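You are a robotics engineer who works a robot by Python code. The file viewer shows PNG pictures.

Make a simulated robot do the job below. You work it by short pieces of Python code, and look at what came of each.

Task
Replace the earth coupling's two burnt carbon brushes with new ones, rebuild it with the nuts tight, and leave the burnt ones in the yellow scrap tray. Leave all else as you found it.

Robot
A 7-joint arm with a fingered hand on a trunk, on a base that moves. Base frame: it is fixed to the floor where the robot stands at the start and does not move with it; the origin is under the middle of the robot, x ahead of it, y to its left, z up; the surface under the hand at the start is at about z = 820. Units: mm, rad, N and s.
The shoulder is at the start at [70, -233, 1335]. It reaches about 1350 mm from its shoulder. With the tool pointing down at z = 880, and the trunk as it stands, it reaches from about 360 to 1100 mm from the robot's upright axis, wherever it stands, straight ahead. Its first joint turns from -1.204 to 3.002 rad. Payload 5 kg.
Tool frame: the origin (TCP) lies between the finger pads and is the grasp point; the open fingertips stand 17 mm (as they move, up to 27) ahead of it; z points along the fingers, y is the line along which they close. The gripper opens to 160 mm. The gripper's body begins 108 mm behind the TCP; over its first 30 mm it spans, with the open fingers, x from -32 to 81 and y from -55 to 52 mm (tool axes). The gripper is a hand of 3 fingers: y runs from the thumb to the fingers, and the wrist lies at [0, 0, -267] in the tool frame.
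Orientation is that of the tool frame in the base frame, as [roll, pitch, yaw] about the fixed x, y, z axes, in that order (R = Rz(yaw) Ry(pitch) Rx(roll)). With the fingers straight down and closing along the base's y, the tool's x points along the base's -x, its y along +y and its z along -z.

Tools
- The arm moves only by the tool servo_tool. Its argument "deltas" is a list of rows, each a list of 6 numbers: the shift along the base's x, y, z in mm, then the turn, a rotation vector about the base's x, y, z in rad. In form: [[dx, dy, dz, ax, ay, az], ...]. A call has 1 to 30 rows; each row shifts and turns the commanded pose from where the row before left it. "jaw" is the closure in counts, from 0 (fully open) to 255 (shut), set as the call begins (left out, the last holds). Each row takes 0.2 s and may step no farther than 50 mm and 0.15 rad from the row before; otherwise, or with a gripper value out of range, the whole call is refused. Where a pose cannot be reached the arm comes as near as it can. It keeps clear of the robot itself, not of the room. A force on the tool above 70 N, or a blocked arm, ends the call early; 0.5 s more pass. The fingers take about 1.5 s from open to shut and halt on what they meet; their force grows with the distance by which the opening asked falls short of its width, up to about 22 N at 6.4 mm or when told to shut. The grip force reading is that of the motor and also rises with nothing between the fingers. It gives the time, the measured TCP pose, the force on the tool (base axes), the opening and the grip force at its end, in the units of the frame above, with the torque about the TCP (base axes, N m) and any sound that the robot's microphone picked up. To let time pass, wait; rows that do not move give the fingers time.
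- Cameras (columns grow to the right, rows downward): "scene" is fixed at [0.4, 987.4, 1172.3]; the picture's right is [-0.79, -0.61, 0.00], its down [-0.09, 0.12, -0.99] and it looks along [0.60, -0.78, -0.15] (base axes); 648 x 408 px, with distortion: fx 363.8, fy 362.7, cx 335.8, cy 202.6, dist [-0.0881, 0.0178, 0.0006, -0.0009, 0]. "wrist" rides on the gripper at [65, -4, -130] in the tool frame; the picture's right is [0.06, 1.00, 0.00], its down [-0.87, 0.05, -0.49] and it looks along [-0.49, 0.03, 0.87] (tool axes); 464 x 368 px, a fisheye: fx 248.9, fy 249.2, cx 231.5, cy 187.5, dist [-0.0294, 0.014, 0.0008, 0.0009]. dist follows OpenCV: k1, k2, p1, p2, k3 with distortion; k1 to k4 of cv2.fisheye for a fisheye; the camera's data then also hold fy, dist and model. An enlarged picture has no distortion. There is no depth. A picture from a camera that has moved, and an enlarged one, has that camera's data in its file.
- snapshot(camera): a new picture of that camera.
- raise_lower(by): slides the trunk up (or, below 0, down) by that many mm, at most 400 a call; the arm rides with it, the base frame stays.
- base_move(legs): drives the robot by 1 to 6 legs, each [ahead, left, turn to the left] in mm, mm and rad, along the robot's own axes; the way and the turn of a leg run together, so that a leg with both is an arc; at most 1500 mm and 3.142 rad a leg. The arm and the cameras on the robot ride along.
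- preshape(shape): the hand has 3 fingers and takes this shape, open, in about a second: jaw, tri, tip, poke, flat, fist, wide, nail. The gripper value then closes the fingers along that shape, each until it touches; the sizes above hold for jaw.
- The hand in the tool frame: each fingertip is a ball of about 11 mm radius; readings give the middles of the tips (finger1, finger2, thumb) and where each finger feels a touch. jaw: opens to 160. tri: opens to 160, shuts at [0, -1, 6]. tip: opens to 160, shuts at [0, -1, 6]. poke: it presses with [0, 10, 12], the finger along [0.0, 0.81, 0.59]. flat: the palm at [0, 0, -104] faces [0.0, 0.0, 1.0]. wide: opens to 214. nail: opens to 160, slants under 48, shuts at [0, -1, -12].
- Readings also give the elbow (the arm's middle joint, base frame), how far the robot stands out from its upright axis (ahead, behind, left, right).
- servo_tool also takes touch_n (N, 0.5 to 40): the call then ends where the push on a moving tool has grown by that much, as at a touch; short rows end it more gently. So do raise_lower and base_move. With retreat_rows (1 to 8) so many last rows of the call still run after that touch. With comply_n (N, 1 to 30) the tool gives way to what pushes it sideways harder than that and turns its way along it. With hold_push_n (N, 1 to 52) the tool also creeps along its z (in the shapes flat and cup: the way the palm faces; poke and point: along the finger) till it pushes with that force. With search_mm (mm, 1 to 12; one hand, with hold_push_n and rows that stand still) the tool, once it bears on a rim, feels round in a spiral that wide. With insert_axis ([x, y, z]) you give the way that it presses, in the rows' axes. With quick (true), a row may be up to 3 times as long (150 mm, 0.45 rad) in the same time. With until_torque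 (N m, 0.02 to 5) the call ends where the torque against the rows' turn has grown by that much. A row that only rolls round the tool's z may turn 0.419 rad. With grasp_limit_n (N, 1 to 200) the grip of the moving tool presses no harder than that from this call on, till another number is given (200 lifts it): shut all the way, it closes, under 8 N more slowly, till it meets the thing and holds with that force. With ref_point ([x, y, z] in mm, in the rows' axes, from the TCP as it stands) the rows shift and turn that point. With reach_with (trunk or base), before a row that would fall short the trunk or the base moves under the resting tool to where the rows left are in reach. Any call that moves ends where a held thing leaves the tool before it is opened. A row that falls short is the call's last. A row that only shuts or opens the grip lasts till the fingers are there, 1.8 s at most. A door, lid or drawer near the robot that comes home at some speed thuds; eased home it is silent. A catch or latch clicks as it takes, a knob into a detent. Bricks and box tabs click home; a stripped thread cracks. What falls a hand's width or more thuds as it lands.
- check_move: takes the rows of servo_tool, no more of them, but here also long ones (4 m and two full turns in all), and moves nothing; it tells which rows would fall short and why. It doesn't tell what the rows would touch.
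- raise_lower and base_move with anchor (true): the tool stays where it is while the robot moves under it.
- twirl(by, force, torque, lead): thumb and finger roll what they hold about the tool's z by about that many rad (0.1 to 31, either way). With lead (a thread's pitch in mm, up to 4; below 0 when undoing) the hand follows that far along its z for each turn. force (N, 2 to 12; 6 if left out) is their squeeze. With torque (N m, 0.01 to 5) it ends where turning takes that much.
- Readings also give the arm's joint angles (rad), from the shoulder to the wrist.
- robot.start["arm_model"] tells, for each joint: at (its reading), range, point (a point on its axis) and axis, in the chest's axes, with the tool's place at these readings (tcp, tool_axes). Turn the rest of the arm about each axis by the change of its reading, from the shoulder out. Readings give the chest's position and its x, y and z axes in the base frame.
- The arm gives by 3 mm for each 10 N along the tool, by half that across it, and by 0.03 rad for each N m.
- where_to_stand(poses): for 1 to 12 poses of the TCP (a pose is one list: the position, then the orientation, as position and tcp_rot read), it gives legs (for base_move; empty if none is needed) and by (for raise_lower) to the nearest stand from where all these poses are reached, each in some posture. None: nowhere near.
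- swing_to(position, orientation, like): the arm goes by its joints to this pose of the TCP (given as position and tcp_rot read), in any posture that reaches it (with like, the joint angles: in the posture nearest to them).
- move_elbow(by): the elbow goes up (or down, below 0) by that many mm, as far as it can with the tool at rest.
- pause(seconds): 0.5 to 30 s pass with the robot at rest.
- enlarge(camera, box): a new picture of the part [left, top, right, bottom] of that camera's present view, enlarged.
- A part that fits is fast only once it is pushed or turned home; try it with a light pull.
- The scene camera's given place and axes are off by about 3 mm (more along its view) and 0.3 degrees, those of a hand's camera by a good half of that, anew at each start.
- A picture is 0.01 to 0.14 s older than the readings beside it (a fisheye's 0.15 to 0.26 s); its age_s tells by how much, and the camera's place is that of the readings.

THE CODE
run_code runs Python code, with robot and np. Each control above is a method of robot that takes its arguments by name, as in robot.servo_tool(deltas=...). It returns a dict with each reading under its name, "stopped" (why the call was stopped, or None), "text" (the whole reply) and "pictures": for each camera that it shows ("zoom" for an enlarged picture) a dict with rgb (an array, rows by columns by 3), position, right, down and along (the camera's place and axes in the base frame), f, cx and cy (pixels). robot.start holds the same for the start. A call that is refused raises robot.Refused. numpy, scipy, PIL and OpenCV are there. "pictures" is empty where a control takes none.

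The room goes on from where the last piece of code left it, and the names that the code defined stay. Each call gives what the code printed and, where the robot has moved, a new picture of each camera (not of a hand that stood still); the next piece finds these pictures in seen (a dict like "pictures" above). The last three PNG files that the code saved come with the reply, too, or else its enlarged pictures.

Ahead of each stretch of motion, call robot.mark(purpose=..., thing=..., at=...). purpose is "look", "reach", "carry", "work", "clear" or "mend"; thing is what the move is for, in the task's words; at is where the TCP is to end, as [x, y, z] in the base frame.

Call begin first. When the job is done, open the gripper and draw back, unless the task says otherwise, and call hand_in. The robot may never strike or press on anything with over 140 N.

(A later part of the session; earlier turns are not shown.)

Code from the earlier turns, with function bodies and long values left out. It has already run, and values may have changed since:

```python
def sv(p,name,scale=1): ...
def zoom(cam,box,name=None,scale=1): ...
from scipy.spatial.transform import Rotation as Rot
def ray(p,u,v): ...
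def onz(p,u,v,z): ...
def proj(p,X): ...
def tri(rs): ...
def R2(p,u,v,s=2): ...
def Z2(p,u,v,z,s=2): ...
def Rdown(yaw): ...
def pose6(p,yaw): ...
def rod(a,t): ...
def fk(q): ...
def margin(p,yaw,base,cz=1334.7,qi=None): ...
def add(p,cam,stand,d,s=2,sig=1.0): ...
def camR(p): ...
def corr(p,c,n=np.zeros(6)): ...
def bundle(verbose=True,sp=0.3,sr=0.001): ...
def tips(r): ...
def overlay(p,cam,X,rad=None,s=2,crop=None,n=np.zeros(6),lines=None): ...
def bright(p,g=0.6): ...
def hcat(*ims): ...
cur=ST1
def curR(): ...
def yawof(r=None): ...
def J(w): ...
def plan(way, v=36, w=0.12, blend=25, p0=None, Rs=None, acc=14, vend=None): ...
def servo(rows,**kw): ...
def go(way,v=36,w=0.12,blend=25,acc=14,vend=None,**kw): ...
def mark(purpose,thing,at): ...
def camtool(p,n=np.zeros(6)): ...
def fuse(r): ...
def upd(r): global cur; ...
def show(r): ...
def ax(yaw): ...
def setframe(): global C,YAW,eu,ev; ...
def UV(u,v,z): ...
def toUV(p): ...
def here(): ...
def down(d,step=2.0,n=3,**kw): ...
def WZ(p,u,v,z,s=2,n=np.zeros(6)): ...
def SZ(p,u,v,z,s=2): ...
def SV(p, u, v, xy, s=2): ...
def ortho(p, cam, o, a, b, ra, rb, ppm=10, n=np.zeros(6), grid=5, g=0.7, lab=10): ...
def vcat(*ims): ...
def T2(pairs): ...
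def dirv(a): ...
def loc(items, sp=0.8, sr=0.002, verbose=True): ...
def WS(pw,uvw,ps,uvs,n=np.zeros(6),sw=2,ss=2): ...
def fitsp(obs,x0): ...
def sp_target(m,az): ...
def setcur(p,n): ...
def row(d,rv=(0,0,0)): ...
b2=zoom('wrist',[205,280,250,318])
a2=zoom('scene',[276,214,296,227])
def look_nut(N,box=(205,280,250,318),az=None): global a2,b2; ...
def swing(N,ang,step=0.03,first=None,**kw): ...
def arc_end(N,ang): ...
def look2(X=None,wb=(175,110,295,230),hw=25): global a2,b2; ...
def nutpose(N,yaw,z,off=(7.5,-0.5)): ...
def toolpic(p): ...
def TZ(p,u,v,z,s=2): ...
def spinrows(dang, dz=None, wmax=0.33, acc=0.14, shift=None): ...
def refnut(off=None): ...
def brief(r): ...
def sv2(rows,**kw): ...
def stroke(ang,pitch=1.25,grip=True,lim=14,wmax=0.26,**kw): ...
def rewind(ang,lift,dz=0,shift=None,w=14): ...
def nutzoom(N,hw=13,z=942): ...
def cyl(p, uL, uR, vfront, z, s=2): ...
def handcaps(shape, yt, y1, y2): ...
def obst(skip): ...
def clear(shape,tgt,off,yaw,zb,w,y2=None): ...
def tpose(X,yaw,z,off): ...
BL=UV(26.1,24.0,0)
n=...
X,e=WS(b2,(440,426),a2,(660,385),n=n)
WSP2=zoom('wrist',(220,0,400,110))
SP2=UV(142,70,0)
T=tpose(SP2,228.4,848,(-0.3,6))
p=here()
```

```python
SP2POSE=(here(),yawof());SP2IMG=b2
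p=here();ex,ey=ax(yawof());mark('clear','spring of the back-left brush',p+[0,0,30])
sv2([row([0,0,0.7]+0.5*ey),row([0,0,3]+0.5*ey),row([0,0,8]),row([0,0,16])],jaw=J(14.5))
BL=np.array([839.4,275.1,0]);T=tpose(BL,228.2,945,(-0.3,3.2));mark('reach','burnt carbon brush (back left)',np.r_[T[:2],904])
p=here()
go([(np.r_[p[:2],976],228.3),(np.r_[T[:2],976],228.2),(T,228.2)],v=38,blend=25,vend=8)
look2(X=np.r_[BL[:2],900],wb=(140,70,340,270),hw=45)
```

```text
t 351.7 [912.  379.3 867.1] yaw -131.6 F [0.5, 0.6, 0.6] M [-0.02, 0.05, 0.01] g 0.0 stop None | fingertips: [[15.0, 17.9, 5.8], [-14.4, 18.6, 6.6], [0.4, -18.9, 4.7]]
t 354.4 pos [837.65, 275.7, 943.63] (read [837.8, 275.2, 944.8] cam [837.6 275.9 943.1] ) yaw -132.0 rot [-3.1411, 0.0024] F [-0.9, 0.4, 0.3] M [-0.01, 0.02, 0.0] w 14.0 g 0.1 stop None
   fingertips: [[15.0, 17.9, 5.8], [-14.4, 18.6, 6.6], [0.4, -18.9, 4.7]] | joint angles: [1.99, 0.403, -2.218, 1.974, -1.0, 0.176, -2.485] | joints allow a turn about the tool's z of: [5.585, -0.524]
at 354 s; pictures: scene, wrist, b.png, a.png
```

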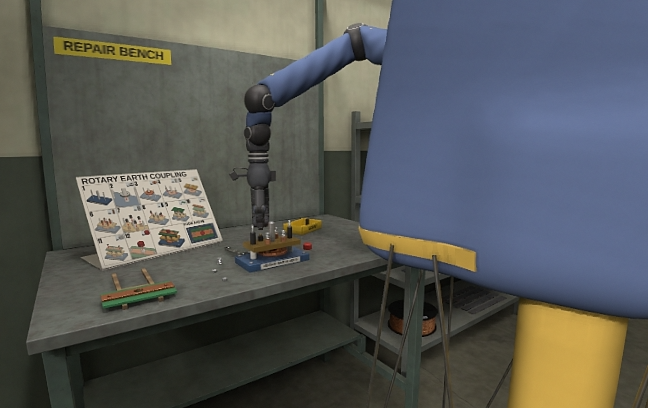

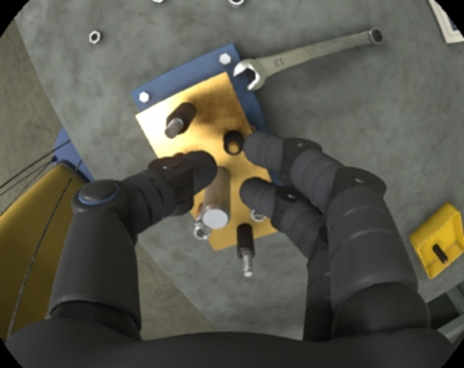

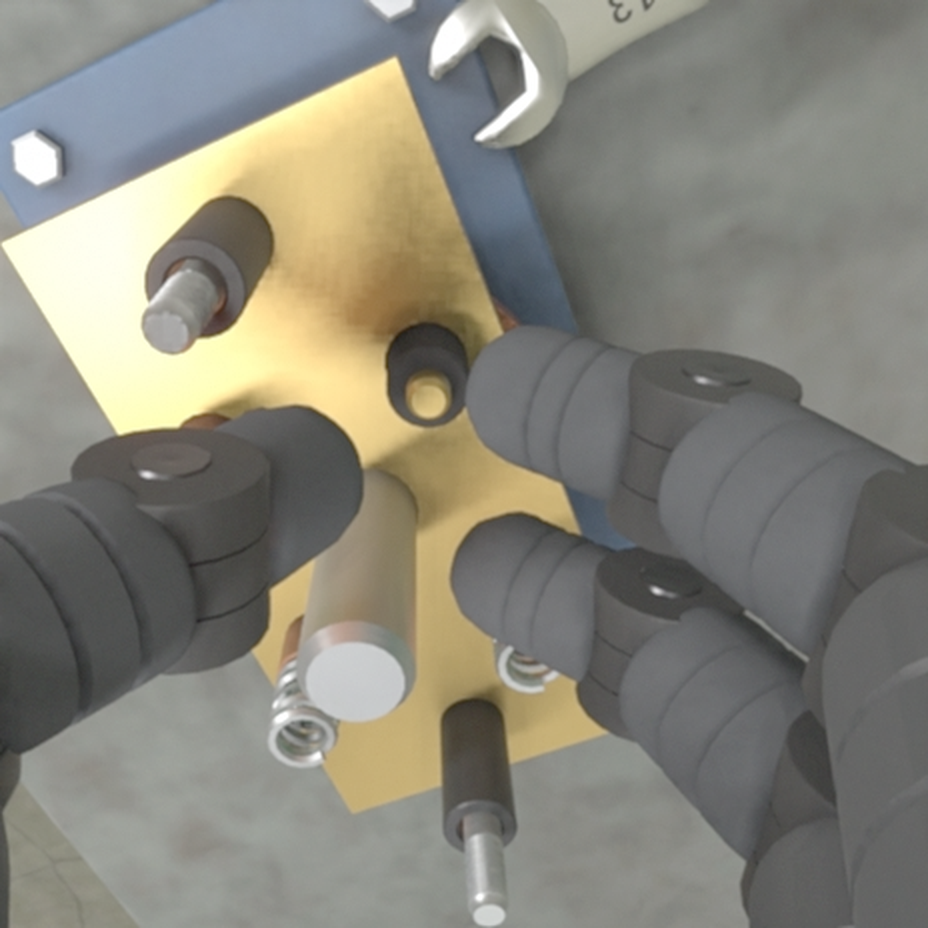

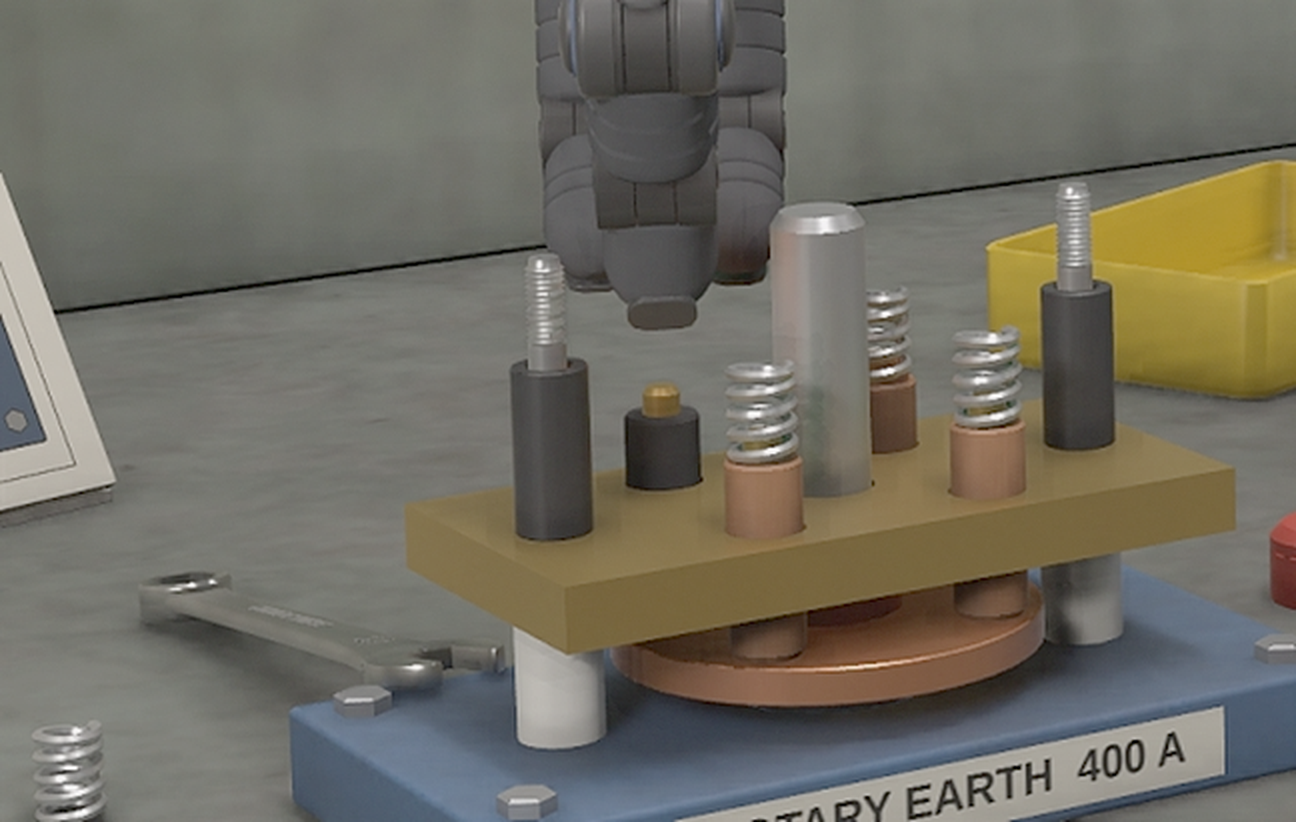

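```python
n=loc([(b2,{'studL':(165,329),'studR':(489,914),'shaft':(354,680),'amberBL':(397,56),'amberFL':(1,242),'amberFR':(353,813),'boltFL':(37,157)},2)])
setcur(b2,n);print(here(),yawof());nSP3=n;SPa3=a2
WSP3=zoom('wrist',(220,0,400,110))
X,e=WS(b2,(428,399),a2,(660,386),n=n);print(X,e,TZ(b2,428,399,here()[2]-906.7),BL)
print('spring',SZ(a2,68,735,838.3))
T=tpose(X,228.2,908,(-0.2,3.3))
r=go([(np.r_[T[:2],937],228.2),(T,228.2)],v=5,blend=5,acc=3,touch_n=2.5)
if not r['stopped']: r=down(5,1.0,1.5)
look2(X=np.r_[BL[:2],905],wb=(175,110,295,230),hw=25)
```

```text
loc [-1.3   0.02  0.32  0.51  1.54  4.59] res [-0.6  0.3 -0.   0.   0.7  0.5 -1.1 -1.8  2.1 -0.2  0.1 -0.6 -1.   2.7]
[836.32 275.81 943.49] -131.7094855765515
[839.75 275.25 906.93] [0.07, 0.07] [ 1.81  3.06 36.79] [839.4 275.1   0. ]
spring [917.82 372.4  838.3 ]
t 356.5 pos [837.38, 278.2, 908.78] (read [838.9, 275.9, 909.1] cam [836.7 279.2 908.6] ) yaw -132.0 rot [3.141, 0.0024] F [0.7, 0.2, -0.4] M [0.01, -0.02, 0.02] w 14.0 g 0.1 stop None
   fingertips: [[15.0, 17.9, 5.8], [-14.4, 18.6, 6.6], [0.4, -18.9, 4.7]] | joint angles: [1.939, 0.391, -2.232, 1.955, -0.981, 0.133, -2.492] | joints allow a turn about the tool's z of: [5.585, -0.524]
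t 358.1 pos [838.94, 278.26, 904.72] (read [839.4, 277.3, 905.0] cam [838.7 278.7 904.6] ) yaw -132.0 rot [-3.1408, 0.002] F [-0.3, -0.2, 1.4] M [0.02, 0.02, 0.0] w 14.9 g 0.3 stop stopped in row 5: the force on the tool changed by as much as was asked; the commanded pose now lies on the row's line, as far along as the tool got
   fingertips: [[15.0, 17.9, 5.8], [-14.4, 18.6, 6.6], [0.4, -18.9, 4.7]] | touch: [-, -, [4.2, -20.7, 19.3]] | joint angles: [1.932, 0.391, -2.234, 1.951, -0.979, 0.127, -2.494] | joints allow a turn about the tool's z of: [5.585, -0.524] | stopped in row 5: the force on the tool changed by as much as was asked; the commanded pose now lies on the row's line, as far along as the tool got
at 358 s; pictures: scene, wrist, b.png, a.png
```

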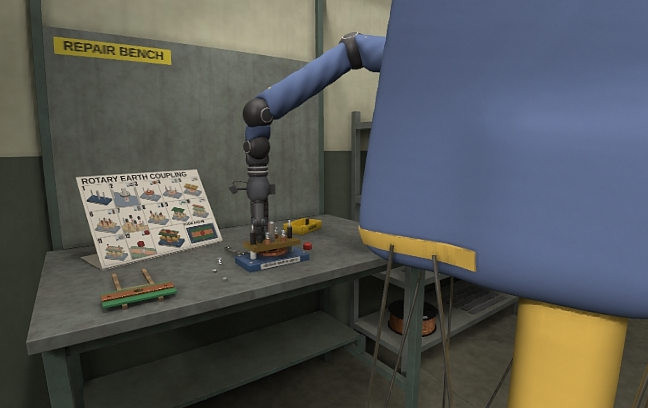

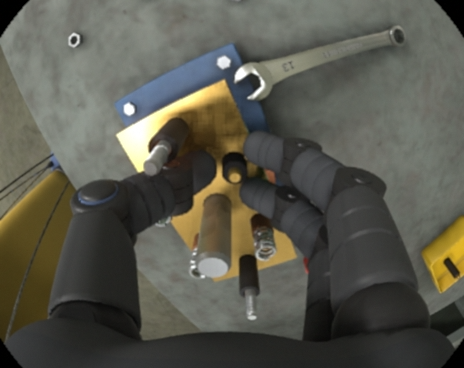

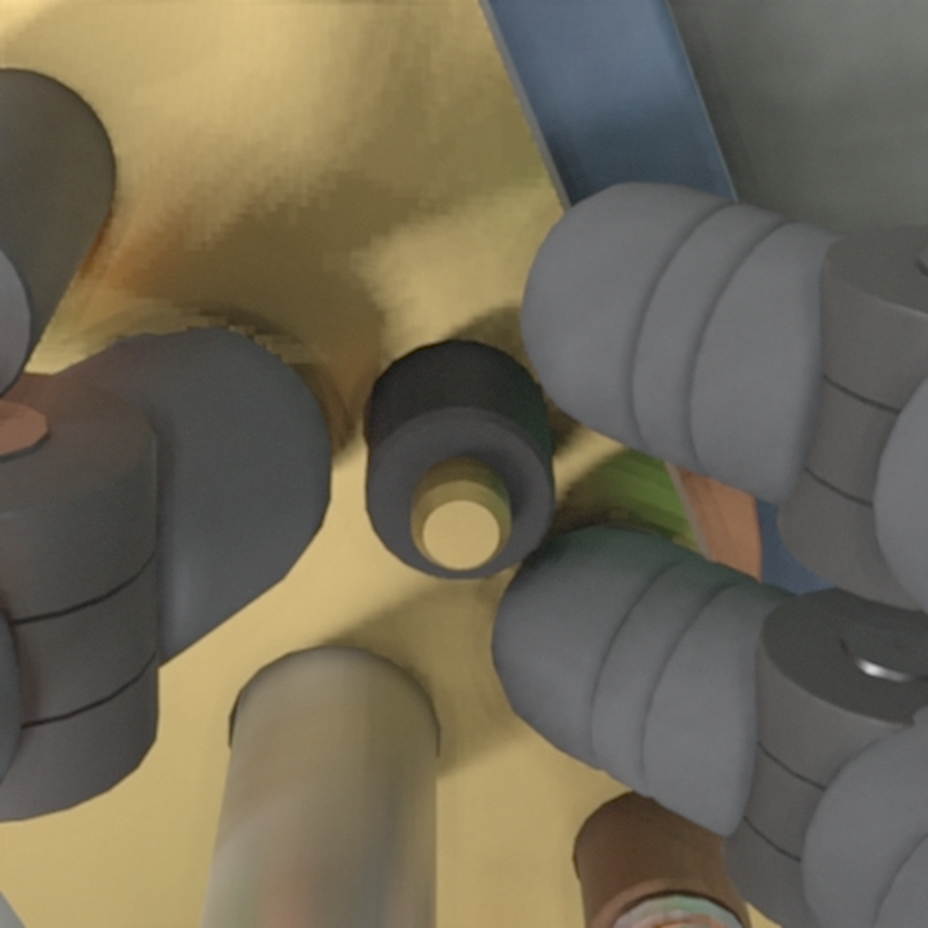

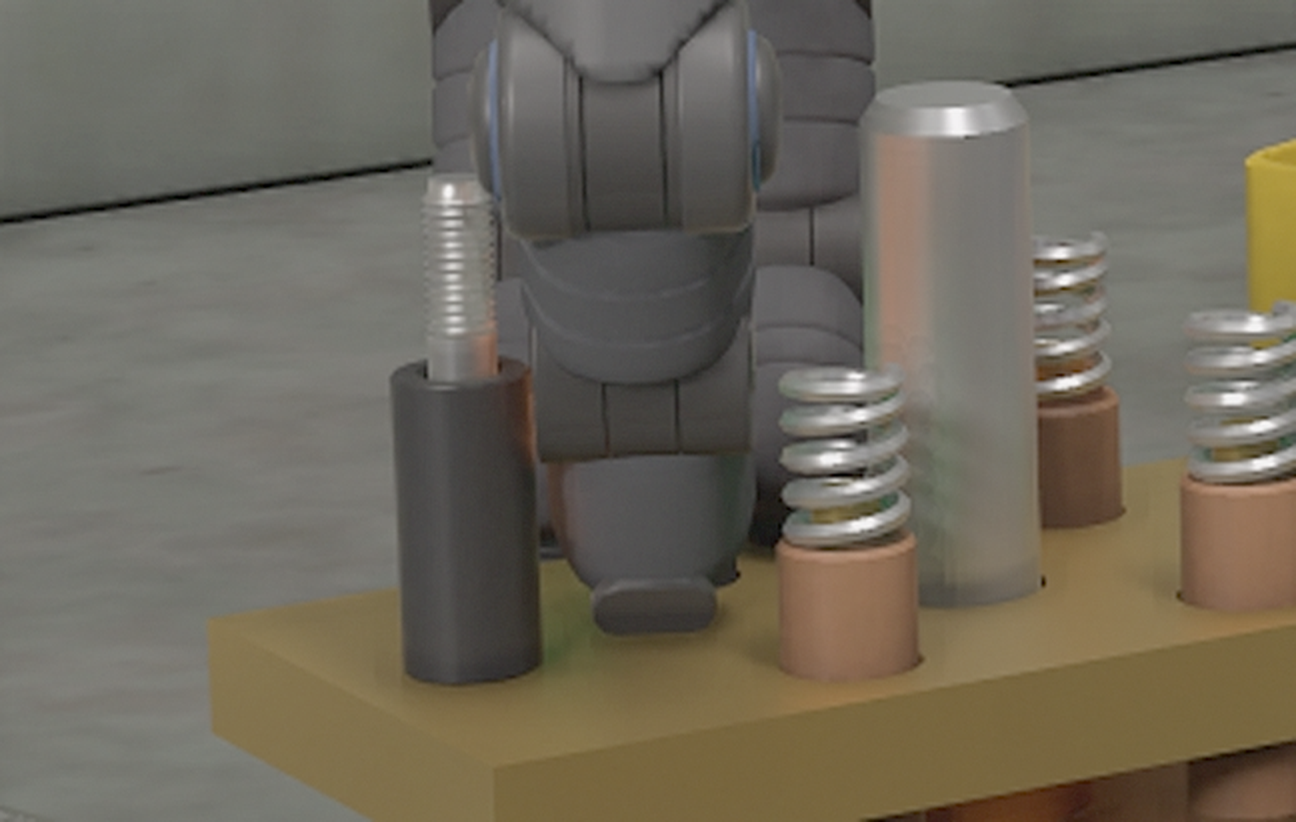

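```python
BRPOSE2=(here(),yawof());BRIMG2=b2;print(TZ(b2,461,534,-3))
r=servo([row([0,0,0.4]),[0]*6],jaw=255,grasp_limit_n=6)
p=here();mark('carry','burnt carbon brush (back left)',p+[0,0,45])
r=servo([row([0,0,d]) for d in (1.5,3,4,5,6,7,8,8)],touch_n=6)
look2(X=np.r_[BL[:2],915],wb=(175,110,295,230),hw=30)
```

```text
[-1.48  3.68 -3.  ]
t 359.1 pos [838.47, 277.79, 905.01] (read [839.0, 276.9, 905.3] cam [838.2 278.2 904.9] ) yaw -132.0 rot [-3.1408, 0.002] F [0.1, -0.6, -0.8] M [0.03, -0.03, -0.02] w 3.4 g 4.4 stop None
   fingertips: [[14.4, 8.8, 6.5], [-15.6, 12.7, 7.3], [-0.1, -16.7, 5.5]] | touch: [[5.8, 5.8, 6.4], [-8.5, 6.5, 7.2], [1.2, -7.7, 6.6]] | joint angles: [1.934, 0.391, -2.234, 1.953, -0.979, 0.127, -2.494] | joints allow a turn about the tool's z of: [5.585, -0.524]
t 361.6 pos [838.61, 277.97, 947.6] (read [838.8, 278.6, 948.1] cam [838.5 277.7 947.4] ) yaw -132.0 rot [-3.1414, 0.0019] F [0.1, 0.3, 0.0] M [0.03, 0.03, -0.01] w 2.7 g 5.8 stop None
   fingertips: [[15.4, 10.1, 5.9], [-15.7, 12.1, 6.8], [0.3, -12.8, 5.4]] | touch: [[7.1, 5.4, 6.1], [-8.3, 8.2, 6.4], [0.6, -3.0, 5.1]] | joint angles: [1.988, 0.405, -2.203, 1.972, -1.014, 0.18, -2.485] | joints allow a turn about the tool's z of: [5.585, -0.524]
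at 362 s; pictures: scene, wrist, b.png, a.png
```

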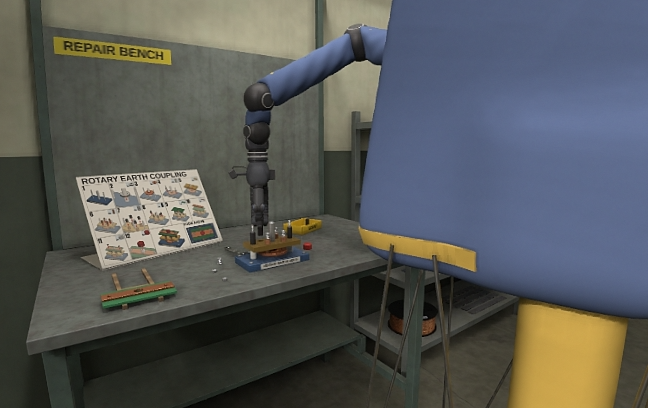

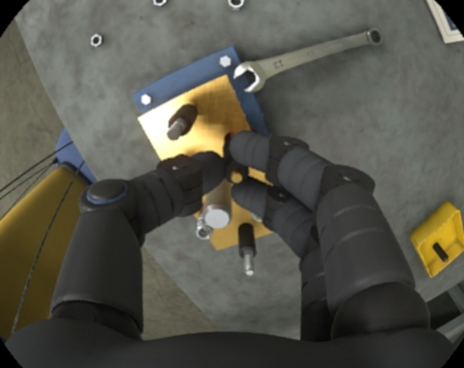

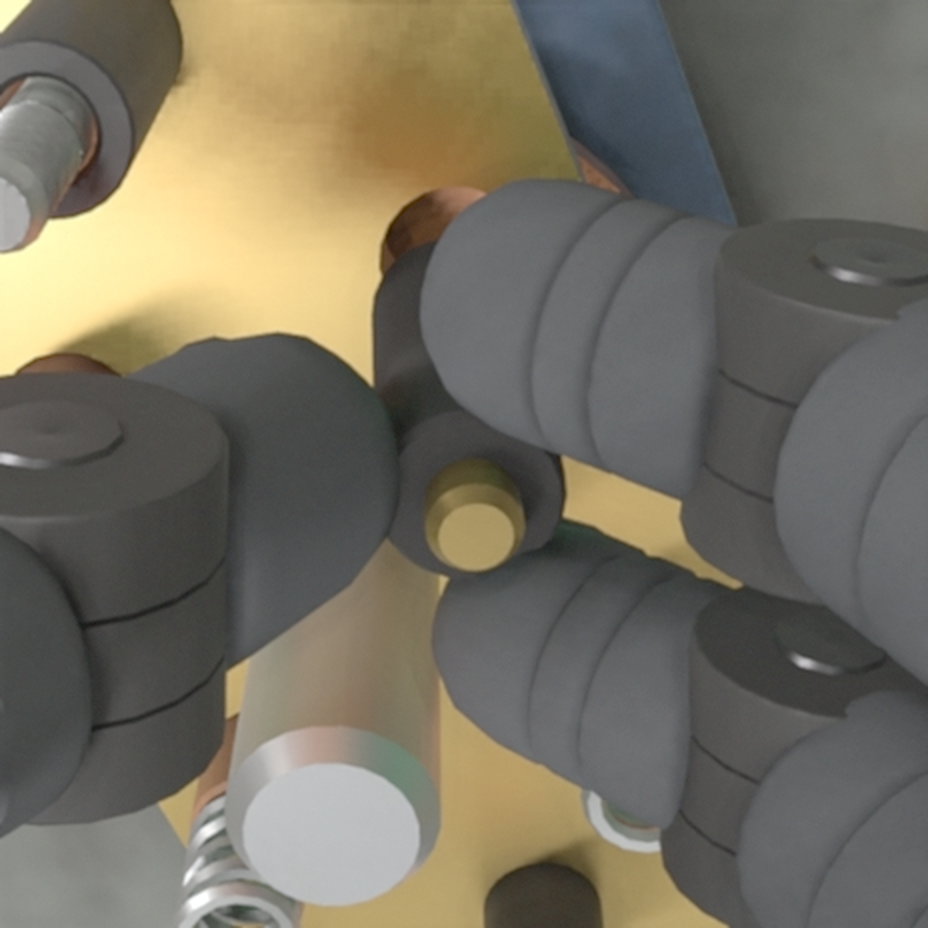

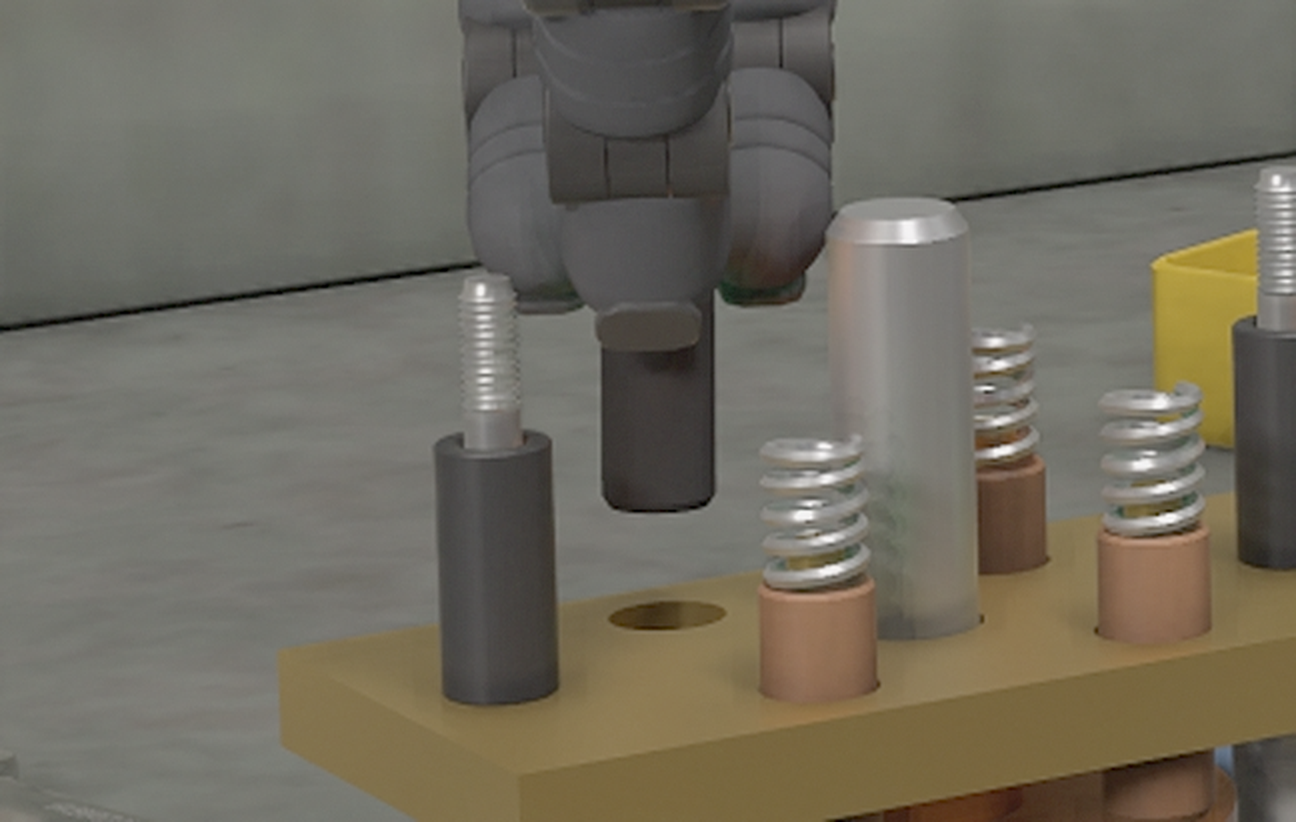

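```python
HOLEa2=a2;HOLEw2=b2;HOLEPOSE2=(here(),yawof())
print('hole',SV(a2,667,615,BL),'foot',SV(a2,658,500,BL))
p=here();T=tpose([1006,-77,0],165,880,(-0.5,4.5))
way=[(np.r_[p[:2],1012],228),(np.r_[T[:2]+[-25,50],1000],172),(np.r_[T[:2],945],165),(T,165)]
rows=plan(way,v=42,w=0.14,blend=45,acc=12,vend=7);print(len(rows),robot.check_move(deltas=rows)['text'])
T2b=tpose([568,-222,0],165,905,(0,3.5))
print(robot.check_move(deltas=plan(way+[(np.r_[T[:2],945],165),(np.r_[T2b[:2],945],165),(T2b-[0,0,42],165)],v=100,w=0.5,acc=100))['text'])
mark('carry','burnt carbon brush (back left)',T-[0,0,10])
r=servo(rows)
r=down(14,1.6,1.5)
look2(X=np.r_[T[:2],850],wb=(110,40,360,290),hw=32)
```

```text
hole [ -0.31 886.04] foot [ -1.07 902.99]
17 every row is in reach
fingertips at the last pose, as now bent (base frame): [[1020.0, -87.0, 874.0], [990.0, -81.0, 873.0], [1011.0, -61.0, 875.0]]
would fall short: row 10, 11 (row 10: joint 3, 5 at its end (1 is at the shoulder); short by 37.0 mm and 0.0 rad; another posture of the arm reaches the last pose; with reach_with the robot looks for a place from which the rows are in reach)
fingertips at the last pose, as now bent (base frame): [[581.0, -233.0, 857.0], [552.0, -227.0, 856.0], [573.0, -207.0, 858.0]]
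t 365.4 pos [1008.3, -73.16, 880.01] (read [1008.9, -73.0, 878.8] cam [1008.   -73.2  880.5] ) yaw 165.1 rot [3.1397, -0.0036] F [-0.2, -0.2, 0.2] M [0.02, 0.0, 0.03] w 2.7 g 6.3 stop None
   fingertips: [[15.4, 10.1, 5.9], [-15.7, 12.1, 6.8], [0.3, -12.8, 5.4]] | touch: [[6.7, 5.4, 5.6], [-8.0, 8.2, 6.1], [-0.2, -3.0, 5.7]] | joint angles: [1.796, 0.757, -2.173, 1.447, -1.147, 0.206, -2.199] | joints allow a turn about the tool's z of: [5.236, -0.873]
t 367.5 pos [1007.0, -73.25, 869.83] (read [1007.8, -73.7, 869.6] cam [1006.7  -73.1  869.9] ) yaw 165.1 rot [3.137, -0.0038] F [0.2, 0.1, 0.8] M [-0.03, -0.04, 0.03] w 2.7 g 6.2 stop stopped in row 8: the force on the tool changed by as much as was asked; the commanded pose now lies on the row's line, as far along as the tool got
   fingertips: [[15.4, 10.1, 5.9], [-15.2, 11.9, 5.8], [0.3, -12.8, 5.4]] | touch: [[7.4, 6.3, 5.5], [-8.8, 6.9, 6.3], [0.4, -4.8, 5.1]] | joint angles: [1.782, 0.756, -2.173, 1.442, -1.136, 0.199, -2.199] | joints allow a turn about the tool's z of: [5.236, -0.873] | stopped in row 8: the force on the tool changed by as much as was asked; the commanded pose now lies on the row's line, as far along as the tool got
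at 368 s; pictures: scene, wrist, b.png, a.png
```

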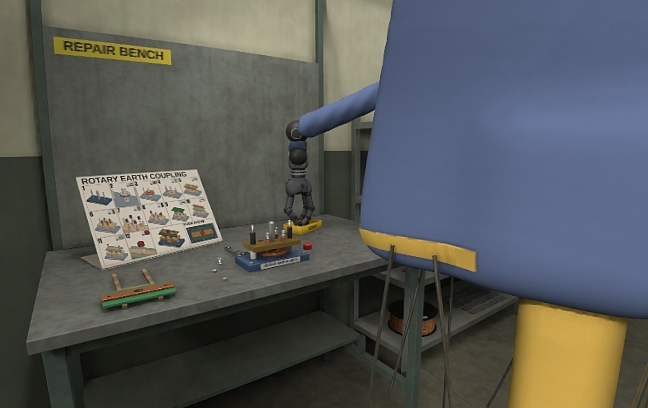

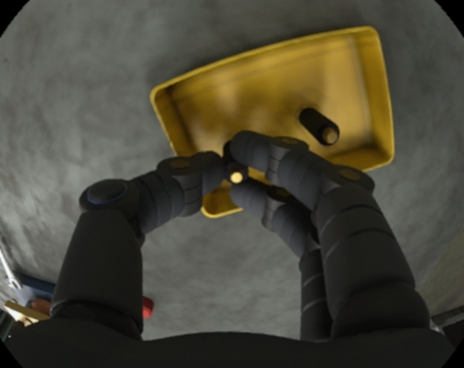

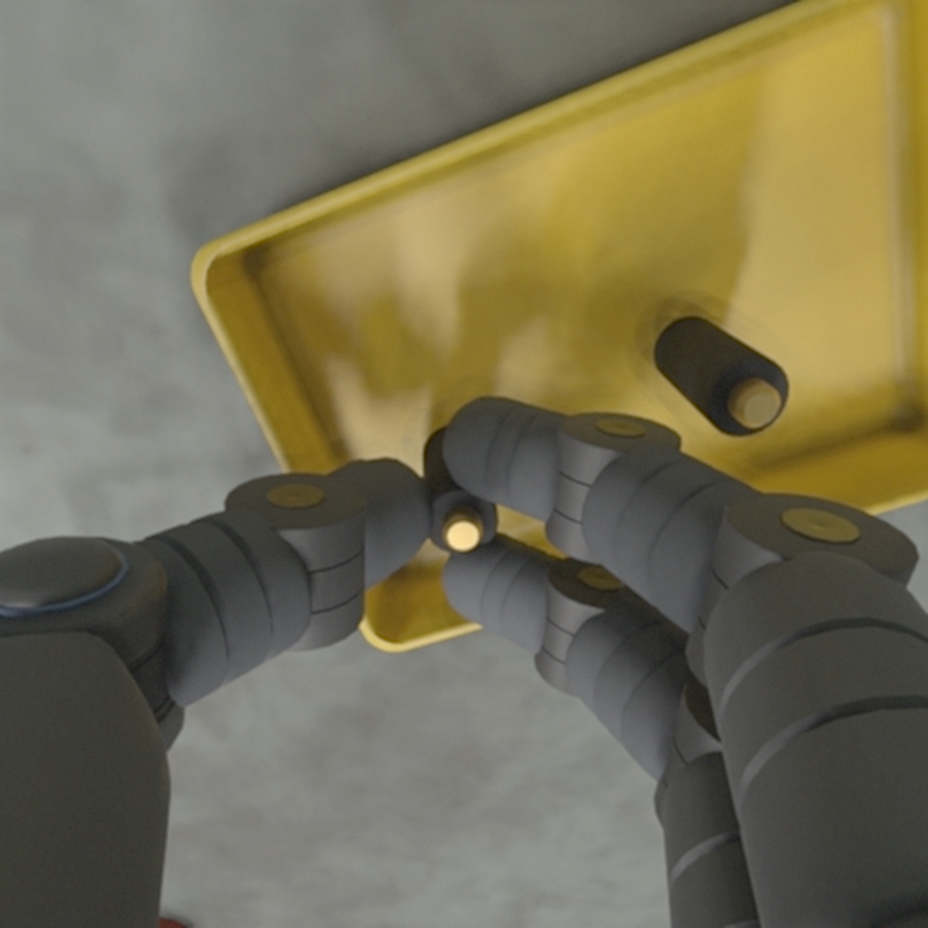

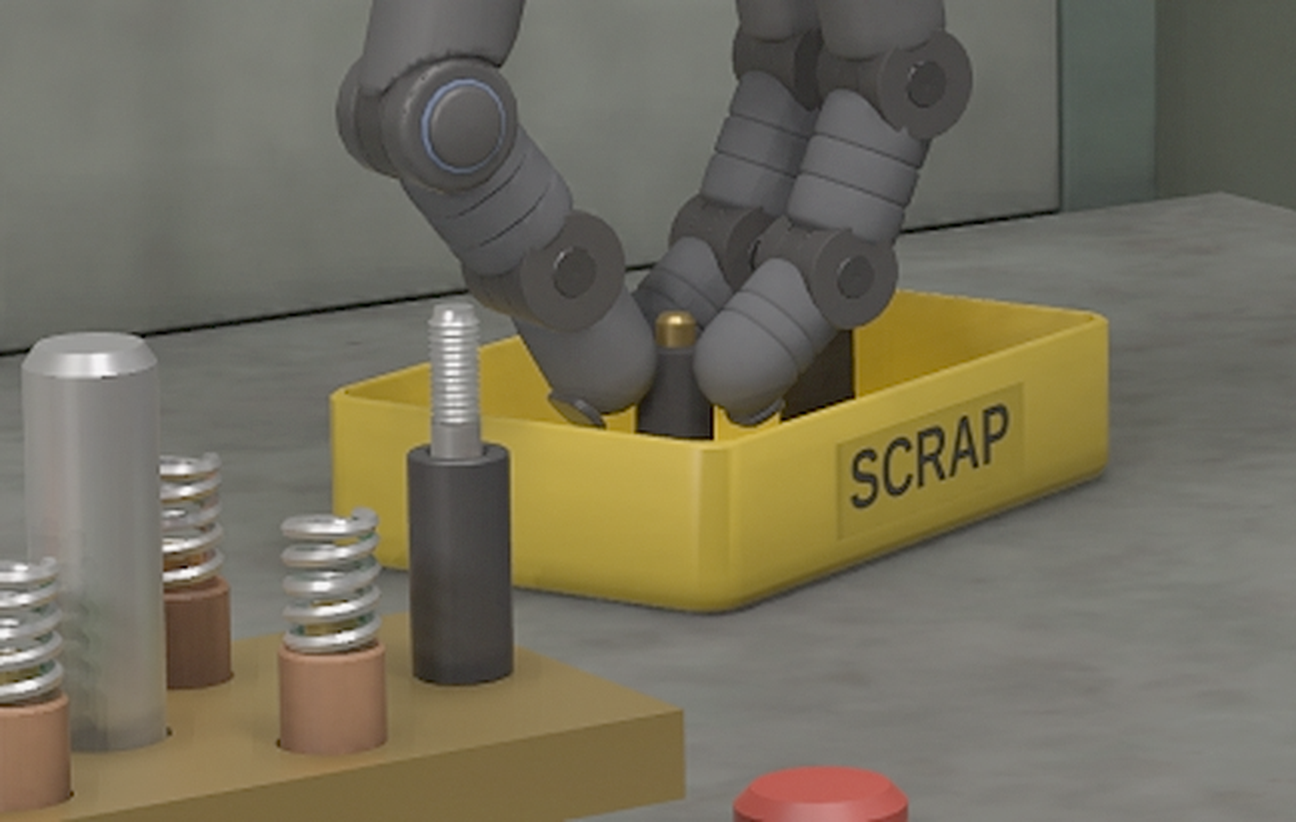

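```python
p=here();print(robot.start['arm_model'])
for yw in (165,130,90,48,0):
    T2b=tpose([568,-222,0],yw,864,(0,3.5))
    rows=plan([(np.r_[p[:2],945],165),(np.r_[T2b[:2],945],yw),(T2b,yw)],v=42,w=0.2,blend=30)
    print(yw,len(rows),robot.check_move(deltas=rows)['text'])
```

```text
{'at': [1.94098, 0.20752, -1.81828, 1.53118, -1.4186, 0.3639, 1.30673], 'range': [[-1.15192, 2.96706], [-0.40143, 2.56563], [-2.56563, 2.56563], [0.03491, 2.51327], [-1.46608, 1.46608], [-2.00713, 2.00713], [-3.00197, 3.00197]], 'point': [[63.0, -142.7, 1.2], [63.0, -230.6, 1.3], [216.4, -265.2, 61.9], [584.7, -310.2, 197.2], [750.7, 79.2, 150.7], [783.9, 70.1, 63.0], [784.4, 69.9, 8.0]], 'axis': [[0.0, -1.0, 0.0019], [0.3667, -0.0018, -0.9303], [0.9104, -0.2054, 0.3592], [-0.3086, 0.2414, 0.92], [0.8987, -0.2428, 0.3652], [0.2612, 0.9653, -0.001], [0.0093, -0.0035, -1.0]], 'slides': [False, False, False, False, False, False, False], 'tcp': [786.4, 69.1, -203.7], 'tool_axes': [[-1.0, 0.0001, -0.0093], [0.0001, 1.0, -0.0035], [0.0093, -0.0035, -1.0]]}
165 17 would fall short: row 13, 14 (row 13: joint 3, 5 at its end (1 is at the shoulder); short by 14.0 mm and 0.0 rad; another posture of the arm reaches the last pose; with reach_with the robot looks for a place from which the rows are in reach)
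fingertips at the last pose, as now bent (base frame): [[582.0, -233.0, 858.0], [552.0, -227.0, 858.0], [574.0, -207.0, 859.0]]
130 17 would fall short: row 13, 14 (row 13: joint 3, 5 at its end (1 is at the shoulder); short by 13.0 mm and 0.017 rad; another posture of the arm reaches the last pose; with reach_with the robot looks for a place from which the rows are in reach)
fingertips at the last pose, as now bent (base frame): [[574.0, -238.0, 858.0], [553.0, -216.0, 858.0], [582.0, -212.0, 859.0]]
90 17 would fall short: row 13, 14 (row 13: joint 3, 5 at its end (1 is at the shoulder); short by 14.0 mm and 0.035 rad; another posture of the arm reaches the last pose; with reach_with the robot looks for a place from which the rows are in reach)
fingertips at the last pose, as now bent (base frame): [[563.0, -238.0, 858.0], [561.0, -208.0, 858.0], [586.0, -223.0, 859.0]]
48 17 would fall short: row 13, 14, 15, 16, 17 (row 13: joint 3, 5 at its end (1 is at the shoulder); short by 16.0 mm and 0.07 rad; another posture of the arm reaches the last pose; with reach_with the robot looks for a place from which the rows are in reach)
fingertips at the last pose, as now bent (base frame): [[554.0, -229.0, 858.0], [572.0, -206.0, 858.0], [581.0, -234.0, 859.0]]
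0 20 would fall short: row 16, 17, 18, 19, 20 (row 16: joint 3, 5 at its end (1 is at the shoulder); short by 26.0 mm and 0.157 rad; another posture of the arm reaches the last pose; with reach_with the robot looks for a place from which the rows are in reach)
fingertips at the last pose, as now bent (base frame): [[554.0, -216.0, 858.0], [584.0, -214.0, 858.0], [569.0, -239.0, 859.0]]
at 368 s; pictures: scene, wrist
```

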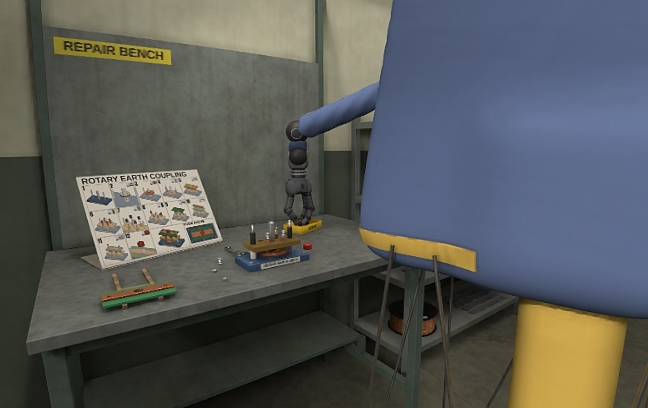

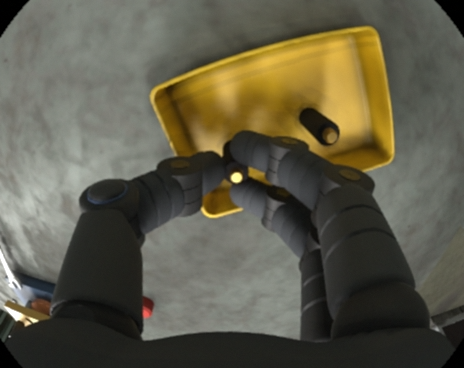

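```python
for yw in (165,130):
  for zt in (925,910,895):
    T2b=tpose([568,-222,0],yw,864,(0,3.5))
    rows=plan([(np.r_[p[:2],935],165),(np.r_[T2b[:2],zt],yw),(T2b,yw)],v=42,w=0.2,blend=15)
    print(yw,zt,len(rows),robot.check_move(deltas=rows)['text'].split('\n')[0])
AM=robot.start['arm_model']
def fk(q):
    Tm=np.eye(4)
    for i in range(7):
        a=np.array(AM['axis'][i]);a/=np.linalg.norm(a);pt=np.array(AM['point'][i]);Rj=Rot.from_rotvec(a*(q[i]-AM['at'][i])).as_matrix()
        M=np.eye(4);M[:3,:3]=Rj;M[:3,3]=pt-Rj@pt;Tm=Tm@M
    return Tm[:3,:3]@np.array(AM['tcp'])+Tm[:3,3],Tm[:3,:3]@np.array(AM['tool_axes']).T
print([k for k in cur.keys()]);print(cur['text'])
```

```text
165 925 16 would fall short: row 13, 14 (row 13: joint 3, 5 at its end (1 is at the shoulder); short by 24.0 mm and 0.0 rad; another posture of the arm reaches the last pose; with reach_with the robot looks for a place from which the rows are in reach)
165 910 16 every row is in reach
165 895 16 every row is in reach
130 925 16 would fall short: row 13, 14 (row 13: joint 5 at its end (1 is at the shoulder); short by 24.0 mm and 0.035 rad; another posture of the arm reaches the last pose; with reach_with the robot looks for a place from which the rows are in reach)
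130 910 16 every row is in reach
130 895 16 every row is in reach
['stopped', 'text', 'time_s', 'position', 'tcp_rot', 'contact_force', 'moment', 'width', 'grip_force', 'shape', 'fingertips', 'touch', 'joint angles', 'elbow', "joints allow a turn about the tool's z of", 'trunk travel left (down, up)', 'robot x, y, heading', 'stands out', 'chest position', 'chest axes', 'stopped in row 8', 'pictures', 'read', 'cam', 'wp']
time_s: 367.5
position: [1007.8, -73.7, 869.6]
tcp_rot: [3.137, -0.002, -0.261]
contact_force: [0.2, 0.1, 0.8]
moment: [-0.03, -0.04, 0.03]
width: 2.7
grip_force: 6.2
shape: jaw
fingertips: [[15.4, 10.1, 5.9], [-15.2, 11.9, 5.8], [0.3, -12.8, 5.4]]
touch: [[7.4, 6.3, 5.5], [-8.8, 6.9, 6.3], [0.4, -4.8, 5.1]]
joint angles: [1.782, 0.756, -2.173, 1.442, -1.136, 0.199, -2.199]
elbow: [645.6, -238.2, 1404.1]
joints allow a turn about the tool's z of: [5.236, -0.873]
trunk travel left (down, up): [-723.0, 217.0]
robot x, y, heading: [150.9, 361.3, -0.005]
stands out: [948.0, 280.0, 280.0, 702.0]
chest position: [157.8, 354.5, 1331.6]
chest axes: [[1.0, -0.0027, -0.005], [0.0027, 1.0, 0.0047], [0.005, -0.0047, 1.0]]
stopped in row 8: the force on the tool changed by as much as was asked; the commanded pose now lies on the row's line, as far along as the tool got
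at 368 s; pictures: scene, wrist
```

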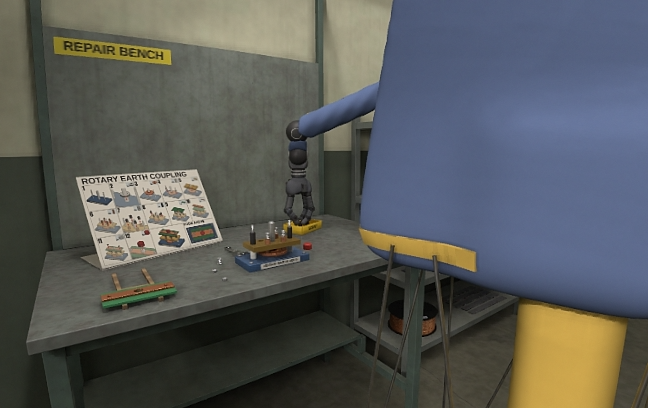

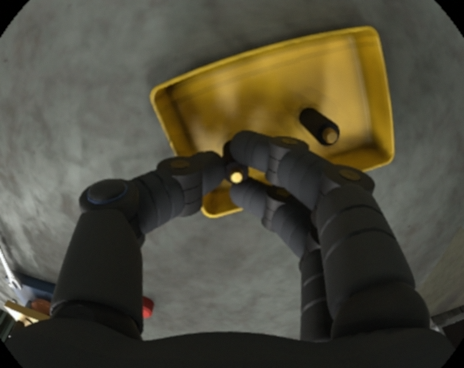

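```python
p=here();mark('clear','burnt carbon brush (back left)',p+[0,0,75])
sv2([[0]*6],jaw=J(18))
r=robot.raise_lower(by=75);print(r['text'])
cur=dict(r);p=here()
B2=np.array([568.2,-222.5,0]);T=tpose(B2,165,912,(-0.3,3.5))
rows=plan([(np.r_[T[:2],945],165),(T,165)],v=42,blend=25,vend=8);c=robot.check_move(deltas=rows)['text'];print(c)
if c.startswith('every'):
    mark('reach','new carbon brush',np.r_[T[:2],864.5]);r=servo(rows)
    b2=zoom('wrist',(175,90,295,210));sv(bright(b2),'b.png',2)
```

```text
t 368.7 [1006.9  -73.2  869.9] yaw 165.1 F [-0.1, -0.5, -0.1] M [0.0, 0.04, 0.03] g 0.0 stop None | fingertips: [[14.9, 19.6, 5.5], [-14.2, 19.7, 7.4], [0.1, -20.0, 4.4]]
time_s: 370.2
position: [1008.3, -74.5, 944.7]
tcp_rot: [3.139, -0.002, -0.261]
contact_force: [0.1, 0.3, 0.0]
moment: [-0.02, -0.01, 0.03]
width: 17.3
grip_force: 0.0
shape: jaw
fingertips: [[14.9, 19.6, 5.5], [-14.2, 19.7, 7.4], [0.1, -20.0, 4.4]]
joint angles: [1.785, 0.756, -2.173, 1.442, -1.138, 0.201, -2.199]
elbow: [647.3, -234.6, 1476.2]
trunk travel left (down, up): [-798.0, 142.0]
robot x, y, heading: [150.9, 361.3, -0.005]
stands out: [949.0, 280.0, 280.0, 703.0]
chest position: [158.5, 353.2, 1405.0]
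chest axes: [[1.0, -0.0027, -0.0051], [0.0027, 1.0, 0.0049], [0.0051, -0.0049, 1.0]]
every row is in reach
fingertips at the last pose, as now bent (base frame): [[578.0, -241.0, 906.0], [549.0, -234.0, 905.0], [574.0, -198.0, 907.0]]
t 373.8 pos [566.95, -217.19, 911.47] (read [568.7, -217.5, 910.9] cam [ 566.2 -217.1  911.7] ) yaw 165.0 rot [3.1408, -0.0003] F [-0.5, -0.3, 0.0] M [-0.02, 0.0, -0.01] w 17.3 g 0.0 stop None
   fingertips: [[14.9, 19.6, 5.5], [-14.2, 19.7, 7.4], [0.1, -20.0, 4.4]] | joint angles: [1.859, 1.625, -2.199, 2.217, -1.309, -0.22, -2.314] | joints allow a turn about the tool's z of: [5.236, -0.524]
at 374 s; pictures: scene, wrist, b.png
```

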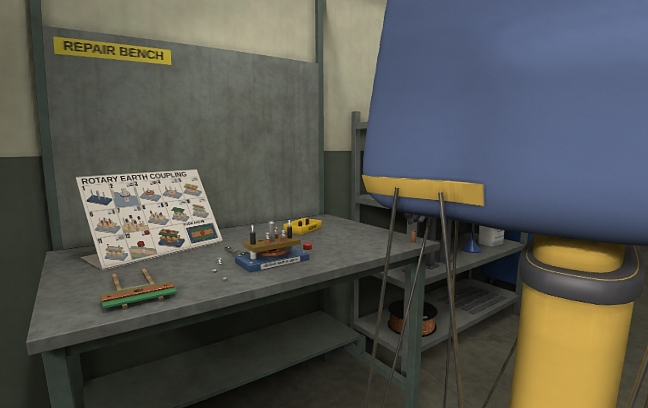

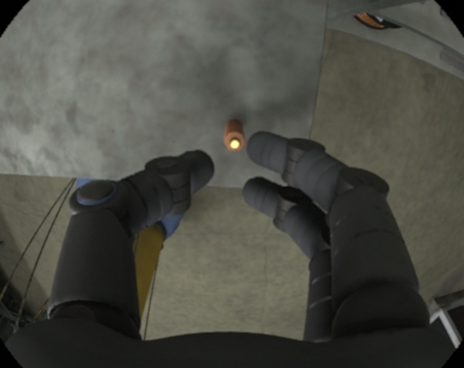

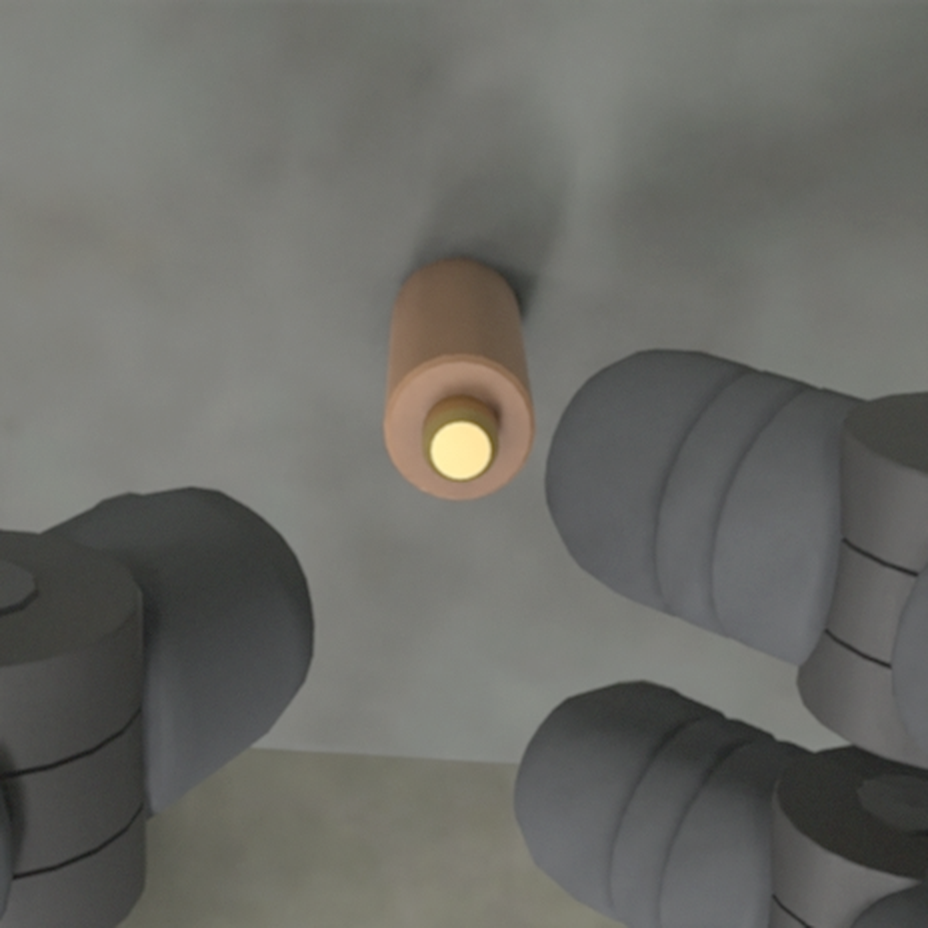

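```python
tz=TZ(b2,461,450,here()[2]-868.3);print(tz)
ex,ey=ax(yawof());B2=here()+tz[0]*ex+tz[1]*ey;print(B2)
T=tpose(B2,165,864.6,(-0.2,3.8))
r=go([(np.r_[T[:2],895],165),(T,165)],v=10,blend=5,acc=4,vend=3)
b2=zoom('wrist',(175,110,295,230));sv(bright(b2),'b.png',2)
a2=zoom('scene',(388,215,438,247));sv(bright(a2),'a.png',2)
```

```text
[ 2.63  4.01 43.17]
[ 568.45 -221.74  911.47]
t 375.7 pos [569.67, -219.2, 864.59] (read [570.2, -219.9, 864.2] cam [ 569.4 -218.9  864.8] ) yaw 165.1 rot [3.1415, 0.0012] F [-0.3, 0.4, -0.2] M [0.03, 0.01, 0.0] w 17.3 g 0.1 stop None
   fingertips: [[14.9, 19.6, 5.5], [-14.2, 19.7, 7.4], [0.1, -20.0, 4.4]] | joint angles: [1.777, 1.583, -2.244, 2.166, -1.182, -0.262, -2.349] | joints allow a turn about the tool's z of: [5.236, -0.524]
at 376 s; pictures: scene, wrist, b.png, a.png
```

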